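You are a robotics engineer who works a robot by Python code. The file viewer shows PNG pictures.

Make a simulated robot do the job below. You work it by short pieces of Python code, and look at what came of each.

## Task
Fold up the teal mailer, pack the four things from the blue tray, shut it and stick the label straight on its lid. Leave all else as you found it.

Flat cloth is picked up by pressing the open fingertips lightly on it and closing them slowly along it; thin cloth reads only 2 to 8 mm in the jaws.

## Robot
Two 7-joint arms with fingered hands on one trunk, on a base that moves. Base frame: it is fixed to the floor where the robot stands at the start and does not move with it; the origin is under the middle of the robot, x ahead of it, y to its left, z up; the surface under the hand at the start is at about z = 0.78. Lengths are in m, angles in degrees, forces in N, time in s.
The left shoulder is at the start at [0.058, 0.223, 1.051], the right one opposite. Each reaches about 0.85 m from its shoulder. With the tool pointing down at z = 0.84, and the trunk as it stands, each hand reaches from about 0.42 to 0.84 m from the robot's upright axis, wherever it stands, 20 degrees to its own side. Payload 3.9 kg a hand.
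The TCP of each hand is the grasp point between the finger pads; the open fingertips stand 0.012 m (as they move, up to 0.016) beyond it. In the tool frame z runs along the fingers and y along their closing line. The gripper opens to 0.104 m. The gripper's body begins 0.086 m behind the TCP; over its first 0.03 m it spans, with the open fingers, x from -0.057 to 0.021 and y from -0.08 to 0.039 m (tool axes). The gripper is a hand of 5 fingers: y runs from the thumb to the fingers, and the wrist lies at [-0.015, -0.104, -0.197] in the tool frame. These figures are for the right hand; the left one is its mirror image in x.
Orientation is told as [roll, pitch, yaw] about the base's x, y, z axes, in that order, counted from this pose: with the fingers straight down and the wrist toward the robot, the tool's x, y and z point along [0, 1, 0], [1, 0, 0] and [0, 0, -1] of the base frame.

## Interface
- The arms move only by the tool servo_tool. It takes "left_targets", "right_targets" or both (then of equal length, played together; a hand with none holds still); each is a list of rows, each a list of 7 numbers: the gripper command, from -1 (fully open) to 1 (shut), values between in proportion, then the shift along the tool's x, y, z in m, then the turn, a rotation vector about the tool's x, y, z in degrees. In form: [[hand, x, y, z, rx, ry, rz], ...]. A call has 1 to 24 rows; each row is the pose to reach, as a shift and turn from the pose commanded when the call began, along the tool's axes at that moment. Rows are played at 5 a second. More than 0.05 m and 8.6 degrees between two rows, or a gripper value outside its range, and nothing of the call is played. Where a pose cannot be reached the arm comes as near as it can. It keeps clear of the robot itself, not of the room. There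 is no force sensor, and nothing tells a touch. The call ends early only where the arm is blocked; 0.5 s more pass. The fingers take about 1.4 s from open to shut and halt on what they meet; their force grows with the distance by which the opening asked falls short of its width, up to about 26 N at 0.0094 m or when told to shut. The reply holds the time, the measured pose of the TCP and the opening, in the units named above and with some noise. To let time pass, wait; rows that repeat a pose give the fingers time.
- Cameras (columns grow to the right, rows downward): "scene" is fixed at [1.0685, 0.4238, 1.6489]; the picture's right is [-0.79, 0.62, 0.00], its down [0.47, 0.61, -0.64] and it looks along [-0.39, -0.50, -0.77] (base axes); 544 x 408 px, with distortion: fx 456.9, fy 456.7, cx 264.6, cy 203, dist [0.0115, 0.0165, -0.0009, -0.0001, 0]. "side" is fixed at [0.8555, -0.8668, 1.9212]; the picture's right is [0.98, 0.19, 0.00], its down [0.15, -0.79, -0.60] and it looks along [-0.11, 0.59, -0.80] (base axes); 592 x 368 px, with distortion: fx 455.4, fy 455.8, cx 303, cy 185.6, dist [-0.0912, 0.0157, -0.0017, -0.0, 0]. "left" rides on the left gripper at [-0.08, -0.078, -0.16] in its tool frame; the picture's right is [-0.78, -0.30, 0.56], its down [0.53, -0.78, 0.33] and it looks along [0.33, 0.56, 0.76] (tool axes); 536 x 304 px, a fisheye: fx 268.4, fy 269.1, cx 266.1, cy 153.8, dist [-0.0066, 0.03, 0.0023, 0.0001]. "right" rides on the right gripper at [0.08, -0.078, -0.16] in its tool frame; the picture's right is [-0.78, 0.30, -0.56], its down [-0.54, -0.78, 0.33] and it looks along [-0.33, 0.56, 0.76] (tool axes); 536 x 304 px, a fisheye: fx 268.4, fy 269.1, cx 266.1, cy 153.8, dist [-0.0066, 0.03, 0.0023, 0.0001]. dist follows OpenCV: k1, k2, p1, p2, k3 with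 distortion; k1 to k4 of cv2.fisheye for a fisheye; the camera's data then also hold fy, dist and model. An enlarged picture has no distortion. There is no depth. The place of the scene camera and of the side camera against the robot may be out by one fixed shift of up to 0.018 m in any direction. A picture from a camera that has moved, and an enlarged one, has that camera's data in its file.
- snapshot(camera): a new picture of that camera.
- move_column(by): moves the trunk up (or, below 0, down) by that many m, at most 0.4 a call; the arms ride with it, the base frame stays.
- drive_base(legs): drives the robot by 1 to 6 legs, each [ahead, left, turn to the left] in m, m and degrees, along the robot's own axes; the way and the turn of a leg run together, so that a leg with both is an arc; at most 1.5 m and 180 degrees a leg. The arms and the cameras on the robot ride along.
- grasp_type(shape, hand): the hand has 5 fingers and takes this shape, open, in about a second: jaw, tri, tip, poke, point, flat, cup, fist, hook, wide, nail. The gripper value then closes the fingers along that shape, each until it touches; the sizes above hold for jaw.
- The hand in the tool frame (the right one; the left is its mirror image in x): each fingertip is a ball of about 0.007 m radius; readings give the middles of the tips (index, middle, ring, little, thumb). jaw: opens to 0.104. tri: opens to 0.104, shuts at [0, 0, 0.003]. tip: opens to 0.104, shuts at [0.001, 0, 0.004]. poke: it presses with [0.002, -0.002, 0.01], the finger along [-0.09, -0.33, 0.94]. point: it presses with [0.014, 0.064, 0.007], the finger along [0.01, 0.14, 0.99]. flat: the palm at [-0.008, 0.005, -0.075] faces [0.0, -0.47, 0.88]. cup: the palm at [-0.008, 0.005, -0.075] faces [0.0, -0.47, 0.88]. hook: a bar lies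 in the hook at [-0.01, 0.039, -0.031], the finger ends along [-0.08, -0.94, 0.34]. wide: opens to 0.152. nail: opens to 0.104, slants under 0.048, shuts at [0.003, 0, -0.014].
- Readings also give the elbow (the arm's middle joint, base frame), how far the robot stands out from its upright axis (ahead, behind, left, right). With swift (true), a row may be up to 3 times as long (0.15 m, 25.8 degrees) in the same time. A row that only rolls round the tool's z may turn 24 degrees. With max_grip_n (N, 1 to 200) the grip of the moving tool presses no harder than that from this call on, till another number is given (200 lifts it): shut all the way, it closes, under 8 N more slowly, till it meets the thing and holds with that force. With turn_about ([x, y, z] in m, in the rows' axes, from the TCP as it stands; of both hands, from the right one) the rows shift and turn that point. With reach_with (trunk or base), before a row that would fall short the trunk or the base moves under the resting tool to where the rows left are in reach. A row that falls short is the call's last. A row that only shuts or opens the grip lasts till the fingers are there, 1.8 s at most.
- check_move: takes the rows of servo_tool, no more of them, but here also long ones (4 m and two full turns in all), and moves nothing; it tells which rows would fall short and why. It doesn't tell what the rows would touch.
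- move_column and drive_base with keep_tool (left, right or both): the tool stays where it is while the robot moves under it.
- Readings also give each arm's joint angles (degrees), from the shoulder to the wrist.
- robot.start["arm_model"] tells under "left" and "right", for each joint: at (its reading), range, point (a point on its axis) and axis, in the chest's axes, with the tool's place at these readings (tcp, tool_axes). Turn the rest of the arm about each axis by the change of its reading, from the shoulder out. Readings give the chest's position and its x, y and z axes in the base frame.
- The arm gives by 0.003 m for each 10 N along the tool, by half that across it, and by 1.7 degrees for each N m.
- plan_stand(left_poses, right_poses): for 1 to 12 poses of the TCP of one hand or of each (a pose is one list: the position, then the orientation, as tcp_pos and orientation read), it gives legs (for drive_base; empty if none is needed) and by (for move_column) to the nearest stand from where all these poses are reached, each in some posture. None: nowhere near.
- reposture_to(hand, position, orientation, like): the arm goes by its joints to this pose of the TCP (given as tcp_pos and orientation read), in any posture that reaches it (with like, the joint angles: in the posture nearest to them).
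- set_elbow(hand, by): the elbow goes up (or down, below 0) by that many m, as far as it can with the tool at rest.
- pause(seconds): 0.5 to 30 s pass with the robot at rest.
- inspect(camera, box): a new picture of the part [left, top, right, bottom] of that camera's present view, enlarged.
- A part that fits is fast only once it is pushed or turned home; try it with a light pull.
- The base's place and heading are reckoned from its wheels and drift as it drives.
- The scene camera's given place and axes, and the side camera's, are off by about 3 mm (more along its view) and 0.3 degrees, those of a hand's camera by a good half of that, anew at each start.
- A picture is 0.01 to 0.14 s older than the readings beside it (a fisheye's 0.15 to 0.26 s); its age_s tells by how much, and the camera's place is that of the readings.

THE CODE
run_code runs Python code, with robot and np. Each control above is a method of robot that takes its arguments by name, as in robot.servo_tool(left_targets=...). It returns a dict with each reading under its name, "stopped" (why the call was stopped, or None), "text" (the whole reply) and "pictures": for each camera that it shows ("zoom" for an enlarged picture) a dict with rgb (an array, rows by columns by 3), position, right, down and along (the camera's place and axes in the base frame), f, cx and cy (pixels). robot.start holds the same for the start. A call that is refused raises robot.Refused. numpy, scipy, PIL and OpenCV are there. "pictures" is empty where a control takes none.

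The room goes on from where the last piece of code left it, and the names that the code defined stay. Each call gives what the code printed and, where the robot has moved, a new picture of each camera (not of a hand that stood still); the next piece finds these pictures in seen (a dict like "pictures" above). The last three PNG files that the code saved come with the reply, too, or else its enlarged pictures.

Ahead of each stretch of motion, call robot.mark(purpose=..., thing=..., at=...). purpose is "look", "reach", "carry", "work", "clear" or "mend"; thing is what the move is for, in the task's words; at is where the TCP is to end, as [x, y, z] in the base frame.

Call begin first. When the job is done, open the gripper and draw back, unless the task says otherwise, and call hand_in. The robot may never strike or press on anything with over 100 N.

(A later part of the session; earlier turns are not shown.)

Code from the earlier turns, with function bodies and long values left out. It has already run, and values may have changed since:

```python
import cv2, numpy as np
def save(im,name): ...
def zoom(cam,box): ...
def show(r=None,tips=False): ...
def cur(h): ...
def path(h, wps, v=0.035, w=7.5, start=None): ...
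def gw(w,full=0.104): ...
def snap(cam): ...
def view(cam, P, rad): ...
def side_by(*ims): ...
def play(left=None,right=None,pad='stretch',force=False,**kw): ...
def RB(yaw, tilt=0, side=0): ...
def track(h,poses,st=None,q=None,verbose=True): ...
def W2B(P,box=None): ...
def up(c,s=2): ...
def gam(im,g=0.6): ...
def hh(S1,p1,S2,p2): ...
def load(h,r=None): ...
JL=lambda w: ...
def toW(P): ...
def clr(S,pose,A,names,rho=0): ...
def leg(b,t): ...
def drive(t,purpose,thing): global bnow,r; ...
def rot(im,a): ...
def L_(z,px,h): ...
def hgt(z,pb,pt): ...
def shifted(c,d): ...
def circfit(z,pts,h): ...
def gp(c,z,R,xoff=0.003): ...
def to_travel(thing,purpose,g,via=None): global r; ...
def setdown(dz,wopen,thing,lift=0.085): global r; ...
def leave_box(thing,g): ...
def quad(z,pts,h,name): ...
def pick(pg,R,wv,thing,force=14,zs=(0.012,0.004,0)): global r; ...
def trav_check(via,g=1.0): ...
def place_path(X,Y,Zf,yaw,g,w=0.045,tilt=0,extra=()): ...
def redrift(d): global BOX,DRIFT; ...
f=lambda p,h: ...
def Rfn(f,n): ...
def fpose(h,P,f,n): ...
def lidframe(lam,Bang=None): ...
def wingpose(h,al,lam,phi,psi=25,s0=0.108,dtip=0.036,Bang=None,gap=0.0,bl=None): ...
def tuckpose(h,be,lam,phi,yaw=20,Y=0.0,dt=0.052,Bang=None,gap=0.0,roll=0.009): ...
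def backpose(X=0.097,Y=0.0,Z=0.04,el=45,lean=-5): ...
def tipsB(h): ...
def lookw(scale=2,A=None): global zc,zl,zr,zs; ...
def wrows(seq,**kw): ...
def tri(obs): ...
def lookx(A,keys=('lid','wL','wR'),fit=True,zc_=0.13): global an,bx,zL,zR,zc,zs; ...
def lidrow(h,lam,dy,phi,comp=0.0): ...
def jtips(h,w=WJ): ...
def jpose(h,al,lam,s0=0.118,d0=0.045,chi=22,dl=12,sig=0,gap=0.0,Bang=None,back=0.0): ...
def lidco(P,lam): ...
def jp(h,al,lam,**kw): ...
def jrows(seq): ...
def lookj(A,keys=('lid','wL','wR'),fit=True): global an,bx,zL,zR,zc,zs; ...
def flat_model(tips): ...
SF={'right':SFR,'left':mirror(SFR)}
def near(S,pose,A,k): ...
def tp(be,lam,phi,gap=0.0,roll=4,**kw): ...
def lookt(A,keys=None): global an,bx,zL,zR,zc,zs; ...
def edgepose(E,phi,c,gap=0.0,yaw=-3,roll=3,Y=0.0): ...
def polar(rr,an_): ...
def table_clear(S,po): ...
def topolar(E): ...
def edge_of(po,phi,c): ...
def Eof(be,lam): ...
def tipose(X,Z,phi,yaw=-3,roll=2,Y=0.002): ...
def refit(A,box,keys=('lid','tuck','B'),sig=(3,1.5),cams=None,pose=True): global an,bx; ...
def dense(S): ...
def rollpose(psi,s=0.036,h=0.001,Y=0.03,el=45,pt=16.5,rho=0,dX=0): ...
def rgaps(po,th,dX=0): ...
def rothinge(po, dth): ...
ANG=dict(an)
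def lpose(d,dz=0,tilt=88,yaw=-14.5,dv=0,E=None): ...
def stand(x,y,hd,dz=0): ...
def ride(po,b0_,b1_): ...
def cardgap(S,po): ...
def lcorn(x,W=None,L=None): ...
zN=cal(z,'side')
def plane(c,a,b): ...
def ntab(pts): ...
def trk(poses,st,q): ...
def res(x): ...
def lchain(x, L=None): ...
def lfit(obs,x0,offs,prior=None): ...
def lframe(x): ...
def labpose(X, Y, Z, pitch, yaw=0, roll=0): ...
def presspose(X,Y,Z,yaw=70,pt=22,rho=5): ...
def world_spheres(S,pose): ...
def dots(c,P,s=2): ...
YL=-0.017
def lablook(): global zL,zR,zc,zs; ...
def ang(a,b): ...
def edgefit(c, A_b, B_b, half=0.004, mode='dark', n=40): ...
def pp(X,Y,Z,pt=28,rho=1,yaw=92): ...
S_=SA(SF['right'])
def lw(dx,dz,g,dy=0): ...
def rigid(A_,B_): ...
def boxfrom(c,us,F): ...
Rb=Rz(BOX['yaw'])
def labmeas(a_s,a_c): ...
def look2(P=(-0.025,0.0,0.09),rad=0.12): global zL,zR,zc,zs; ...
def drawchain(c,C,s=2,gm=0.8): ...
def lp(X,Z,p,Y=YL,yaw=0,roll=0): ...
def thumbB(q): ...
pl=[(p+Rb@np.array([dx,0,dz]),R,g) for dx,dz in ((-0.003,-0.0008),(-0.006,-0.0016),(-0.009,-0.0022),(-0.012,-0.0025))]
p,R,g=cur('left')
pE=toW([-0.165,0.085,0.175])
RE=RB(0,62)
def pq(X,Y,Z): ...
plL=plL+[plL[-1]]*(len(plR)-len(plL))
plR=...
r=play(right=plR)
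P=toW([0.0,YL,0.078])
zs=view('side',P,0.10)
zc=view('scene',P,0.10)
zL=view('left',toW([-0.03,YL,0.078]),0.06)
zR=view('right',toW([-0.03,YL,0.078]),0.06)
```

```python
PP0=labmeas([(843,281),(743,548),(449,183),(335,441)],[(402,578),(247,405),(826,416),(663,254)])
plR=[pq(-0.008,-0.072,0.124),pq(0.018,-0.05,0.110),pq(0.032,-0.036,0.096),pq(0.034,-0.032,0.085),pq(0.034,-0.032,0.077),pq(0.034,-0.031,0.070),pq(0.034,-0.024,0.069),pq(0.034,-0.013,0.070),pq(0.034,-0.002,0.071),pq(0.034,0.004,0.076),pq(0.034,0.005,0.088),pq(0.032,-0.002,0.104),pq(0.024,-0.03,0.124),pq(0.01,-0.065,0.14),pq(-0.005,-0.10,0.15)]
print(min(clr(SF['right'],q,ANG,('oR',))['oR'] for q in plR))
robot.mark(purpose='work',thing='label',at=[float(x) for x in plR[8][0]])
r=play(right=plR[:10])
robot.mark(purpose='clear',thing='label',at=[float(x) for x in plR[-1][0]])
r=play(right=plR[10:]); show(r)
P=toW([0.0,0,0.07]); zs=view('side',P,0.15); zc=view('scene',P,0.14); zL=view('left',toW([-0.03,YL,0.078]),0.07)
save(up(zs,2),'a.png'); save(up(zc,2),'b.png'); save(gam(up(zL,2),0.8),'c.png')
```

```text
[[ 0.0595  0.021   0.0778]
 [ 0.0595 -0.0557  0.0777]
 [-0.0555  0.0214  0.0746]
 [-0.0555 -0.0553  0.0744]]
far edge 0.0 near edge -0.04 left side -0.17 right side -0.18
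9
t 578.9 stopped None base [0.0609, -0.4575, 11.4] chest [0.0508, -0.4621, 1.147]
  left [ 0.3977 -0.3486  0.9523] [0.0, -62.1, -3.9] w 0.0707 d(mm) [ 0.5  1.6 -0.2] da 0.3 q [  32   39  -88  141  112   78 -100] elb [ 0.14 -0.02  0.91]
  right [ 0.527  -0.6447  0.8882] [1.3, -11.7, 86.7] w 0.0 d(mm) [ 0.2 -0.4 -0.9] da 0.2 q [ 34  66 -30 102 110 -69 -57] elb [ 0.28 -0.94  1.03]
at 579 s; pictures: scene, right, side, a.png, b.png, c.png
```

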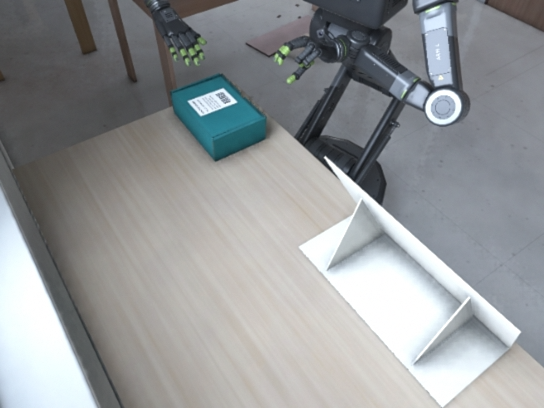

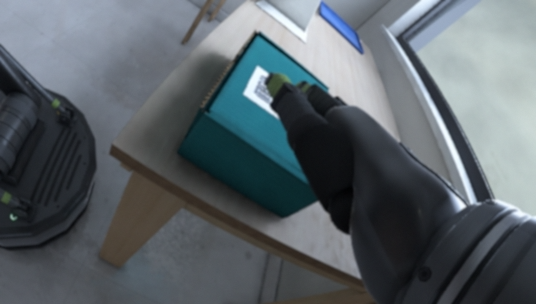

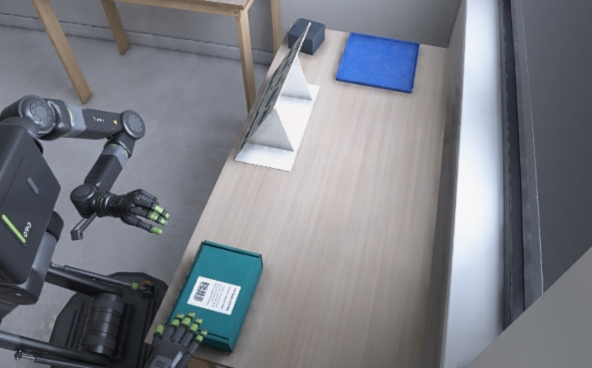

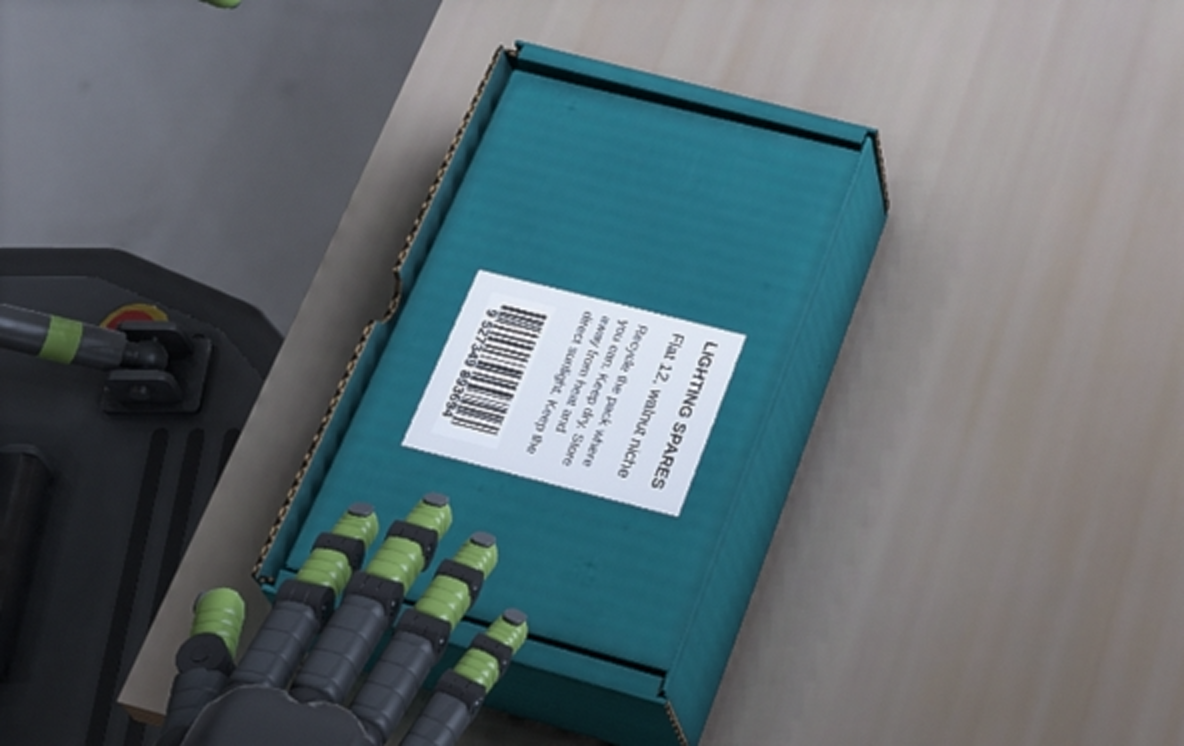

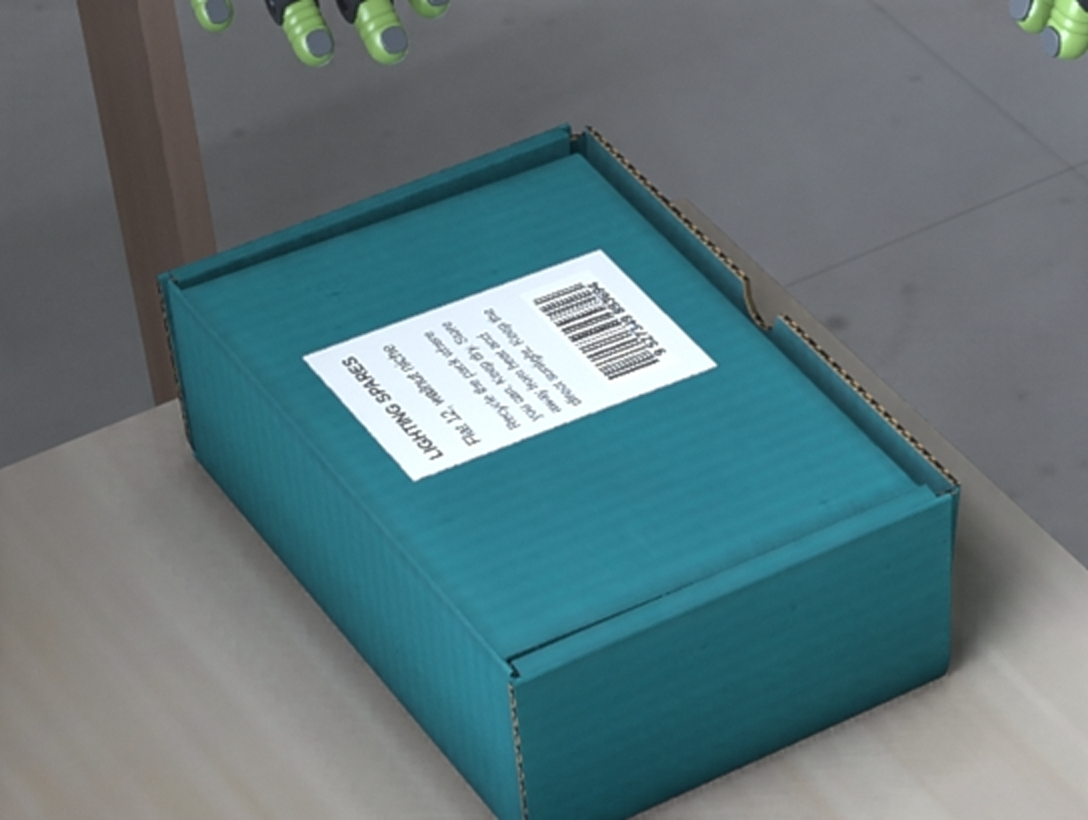

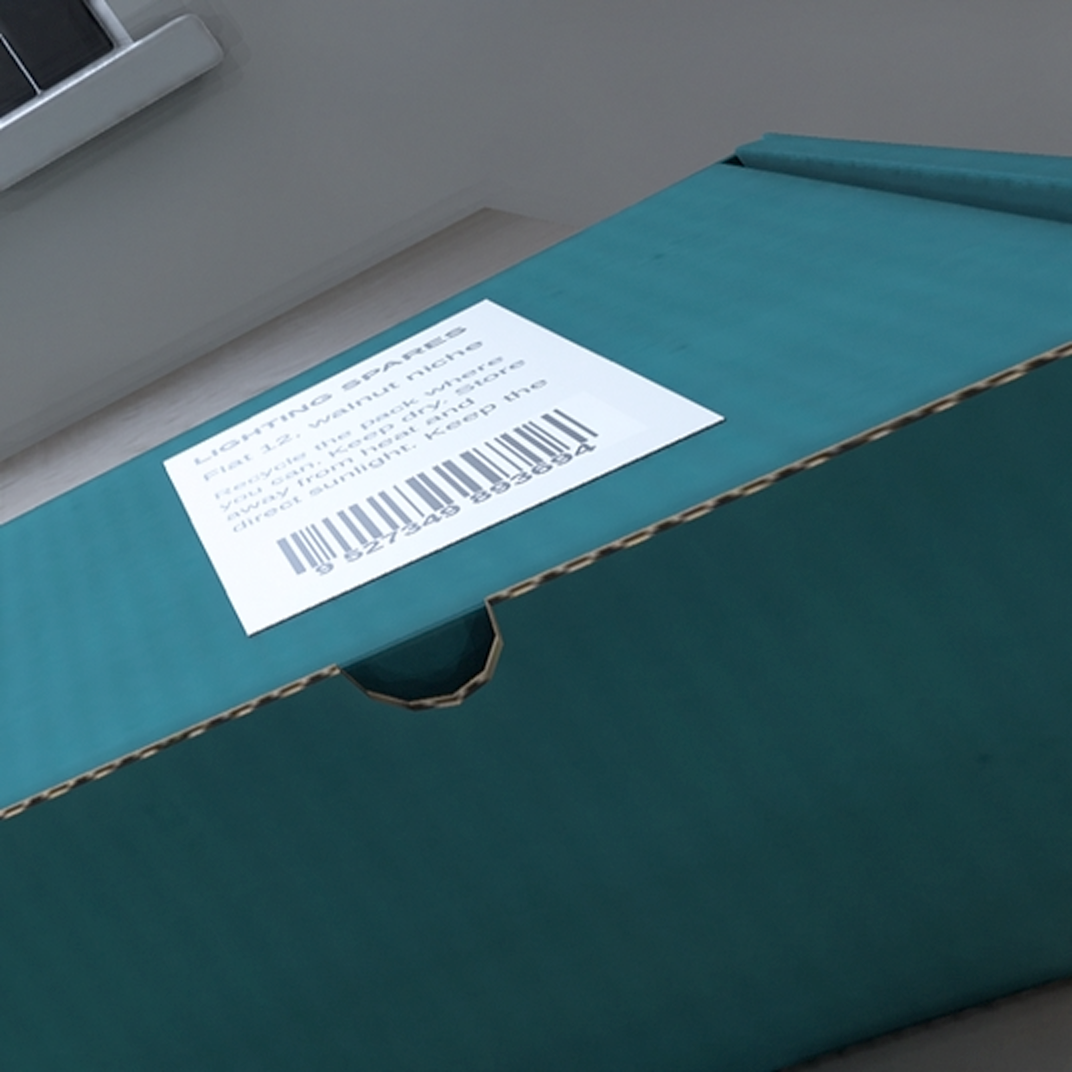

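```python
PP1=labmeas([(746,335),(679,517),(479,269),(401,445)],[(414,481),(303,356),(717,365),(601,249)])
plR=path('right',[presspose(-0.075,-0.115,0.205,yaw=86,pt=26,rho=2)+(0.025,)])
p,R,g=cur('left'); plL=path('left',[(p+np.array([0.005,0.04,0.01]),R,-1.0,0.012)])
robot.mark(purpose='clear',thing='teal mailer',at=[float(x) for x in plR[-1][0]])
r=play(left=plL,right=plR); show(r)
s0=robot.start['pictures']; a=snap('side'); b=snap('scene')
save(side_by(s0['side']['rgb'],a['rgb']),'a.png')
z=zoom('side',[130,0,430,186]); save(up(z,2),'b.png')
zc=view('scene',toW([0,0,0.05]),0.16); save(gam(up(zc,2),0.8),'c.png')
```

```text
[[ 0.0594  0.0216  0.078 ]
 [ 0.0595 -0.0554  0.0779]
 [-0.0554  0.0217  0.0747]
 [-0.0558 -0.0552  0.0741]]
far edge 0.09 near edge -0.32 left side -0.08 right side -0.08
t 580.6 stopped None base [0.061, -0.4574, 11.4] chest [0.0504, -0.4619, 1.147]
  left [ 0.4042 -0.31    0.9606] [0.0, -62.2, -3.9] w 0.0987 d(mm) [ 2.   0.2 -1.9] da 0.3 q [ 33  48 -86 144 115  75 -94] elb [0.12 0.02 0.94]
  right [ 0.4447 -0.6522  0.9404] [1.7, -13.8, 80.6] w 0.0 d(mm) [-0.5 -1.8 -0.3] da 0.2 q [ 15  95 -22 123 132 -44 -60] elb [ 0.21 -0.99  1.17]
at 581 s; pictures: scene, right, left, side, a.png, b.png, c.png
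```

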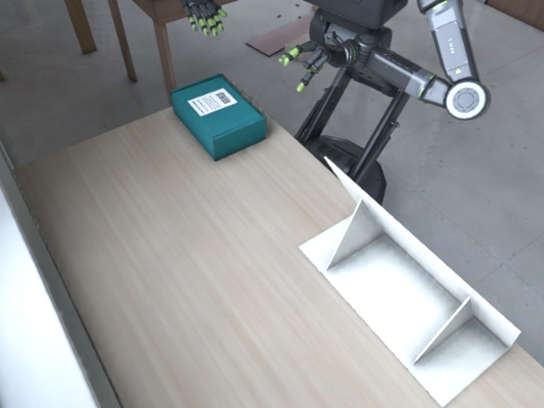

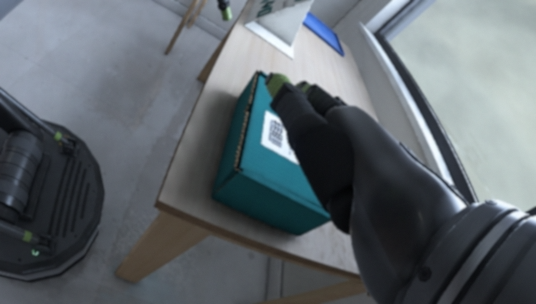

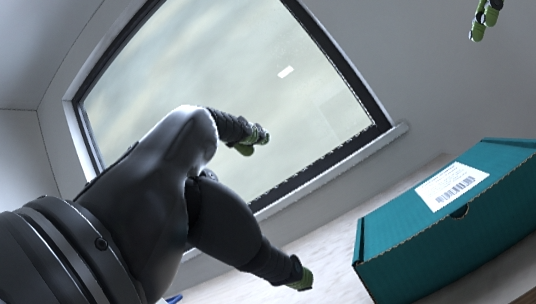

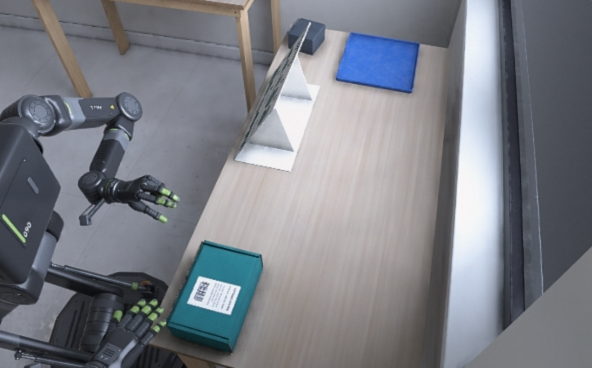

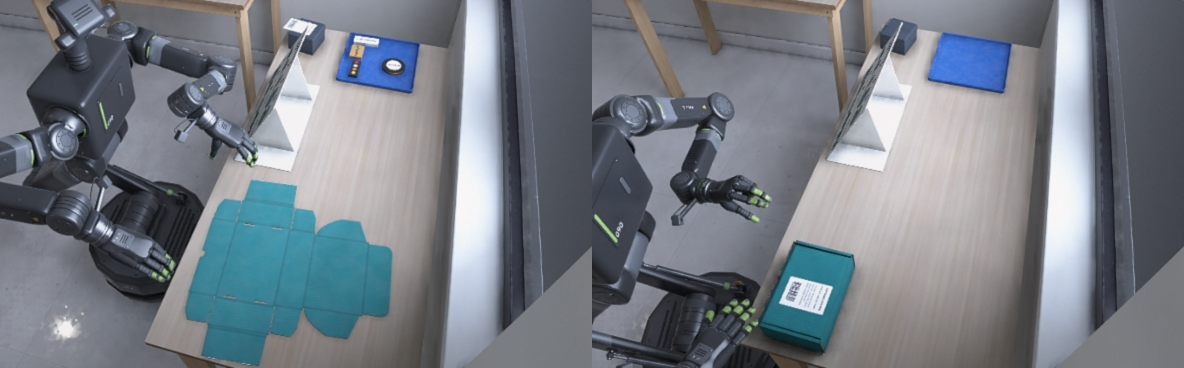

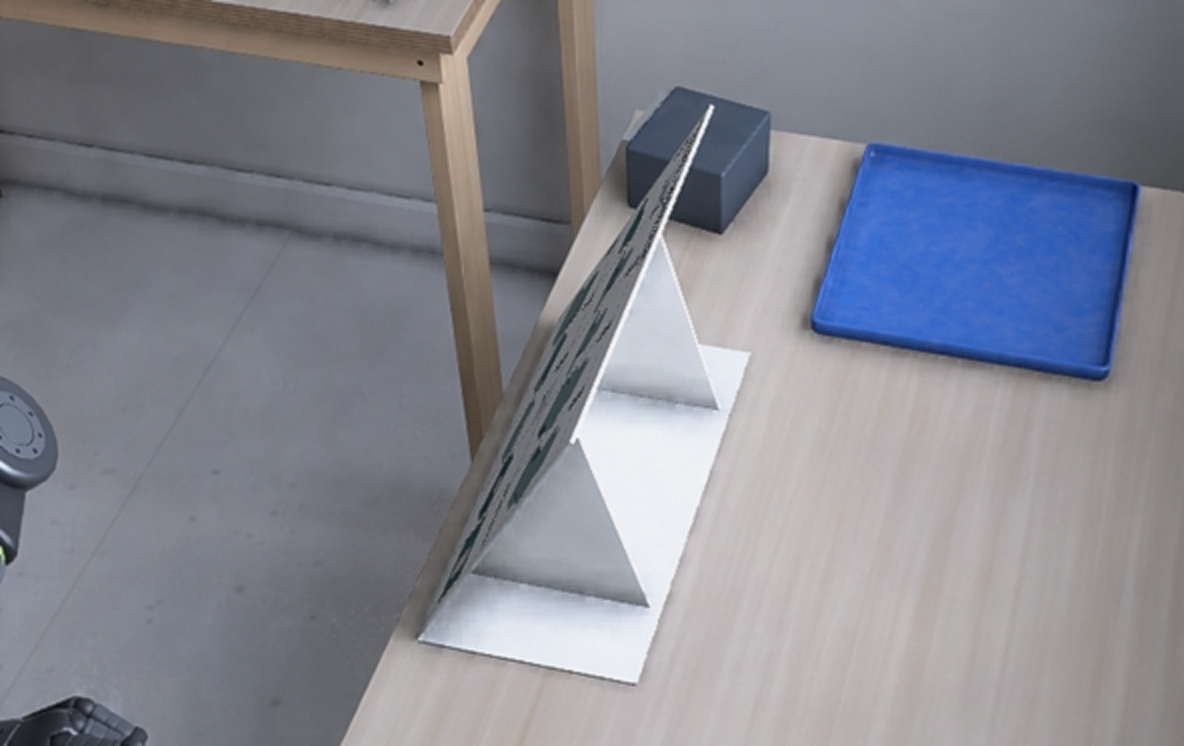

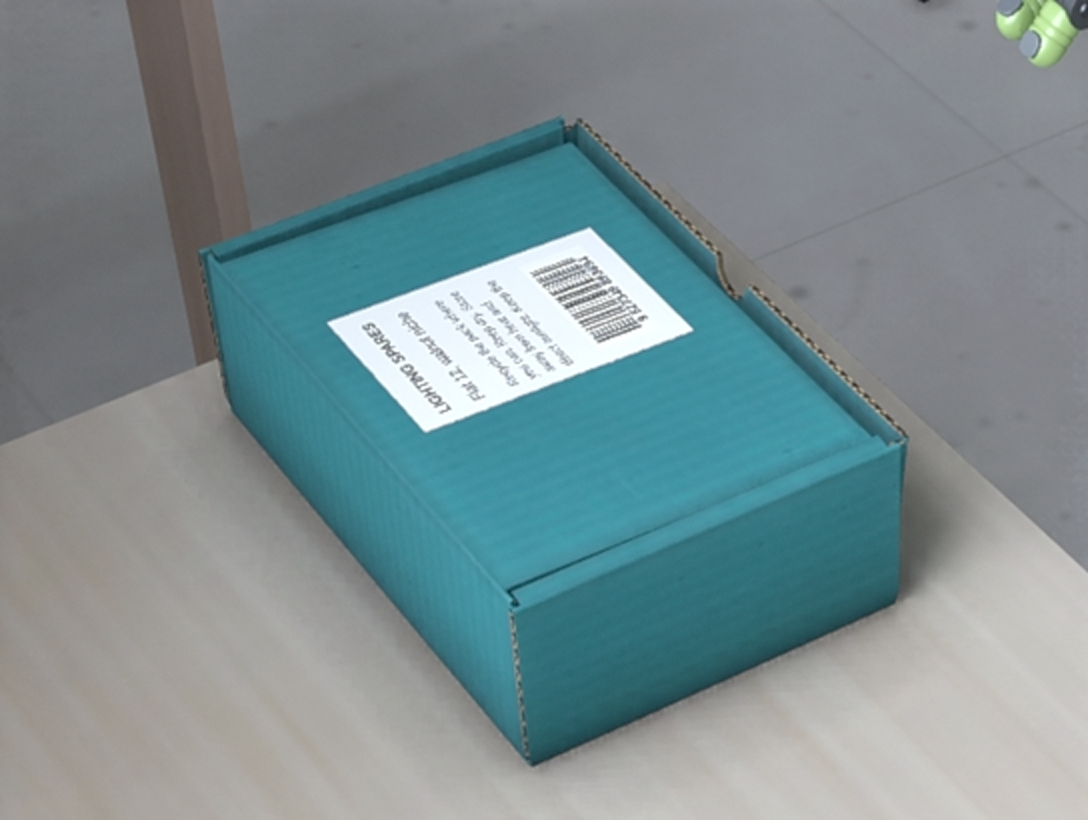

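```python
z=zoom('side',[0,0,340,210])
A1=up(zN,2)[:140,500:1000]; A2=up(z,2)[:140,500:1000]
save(cv2.resize(np.vstack([A1,A2]),None,fx=2,fy=2,interpolation=cv2.INTER_CUBIC),'a.png')
```

```text
at 581 s; pictures: a.png
```

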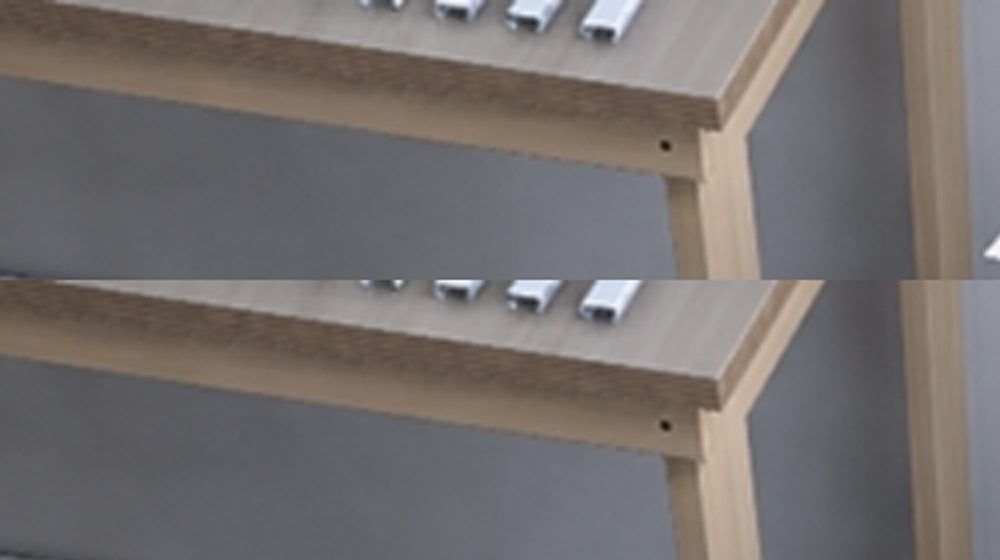

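Request:
hand_in()

```text
Handed in.
```

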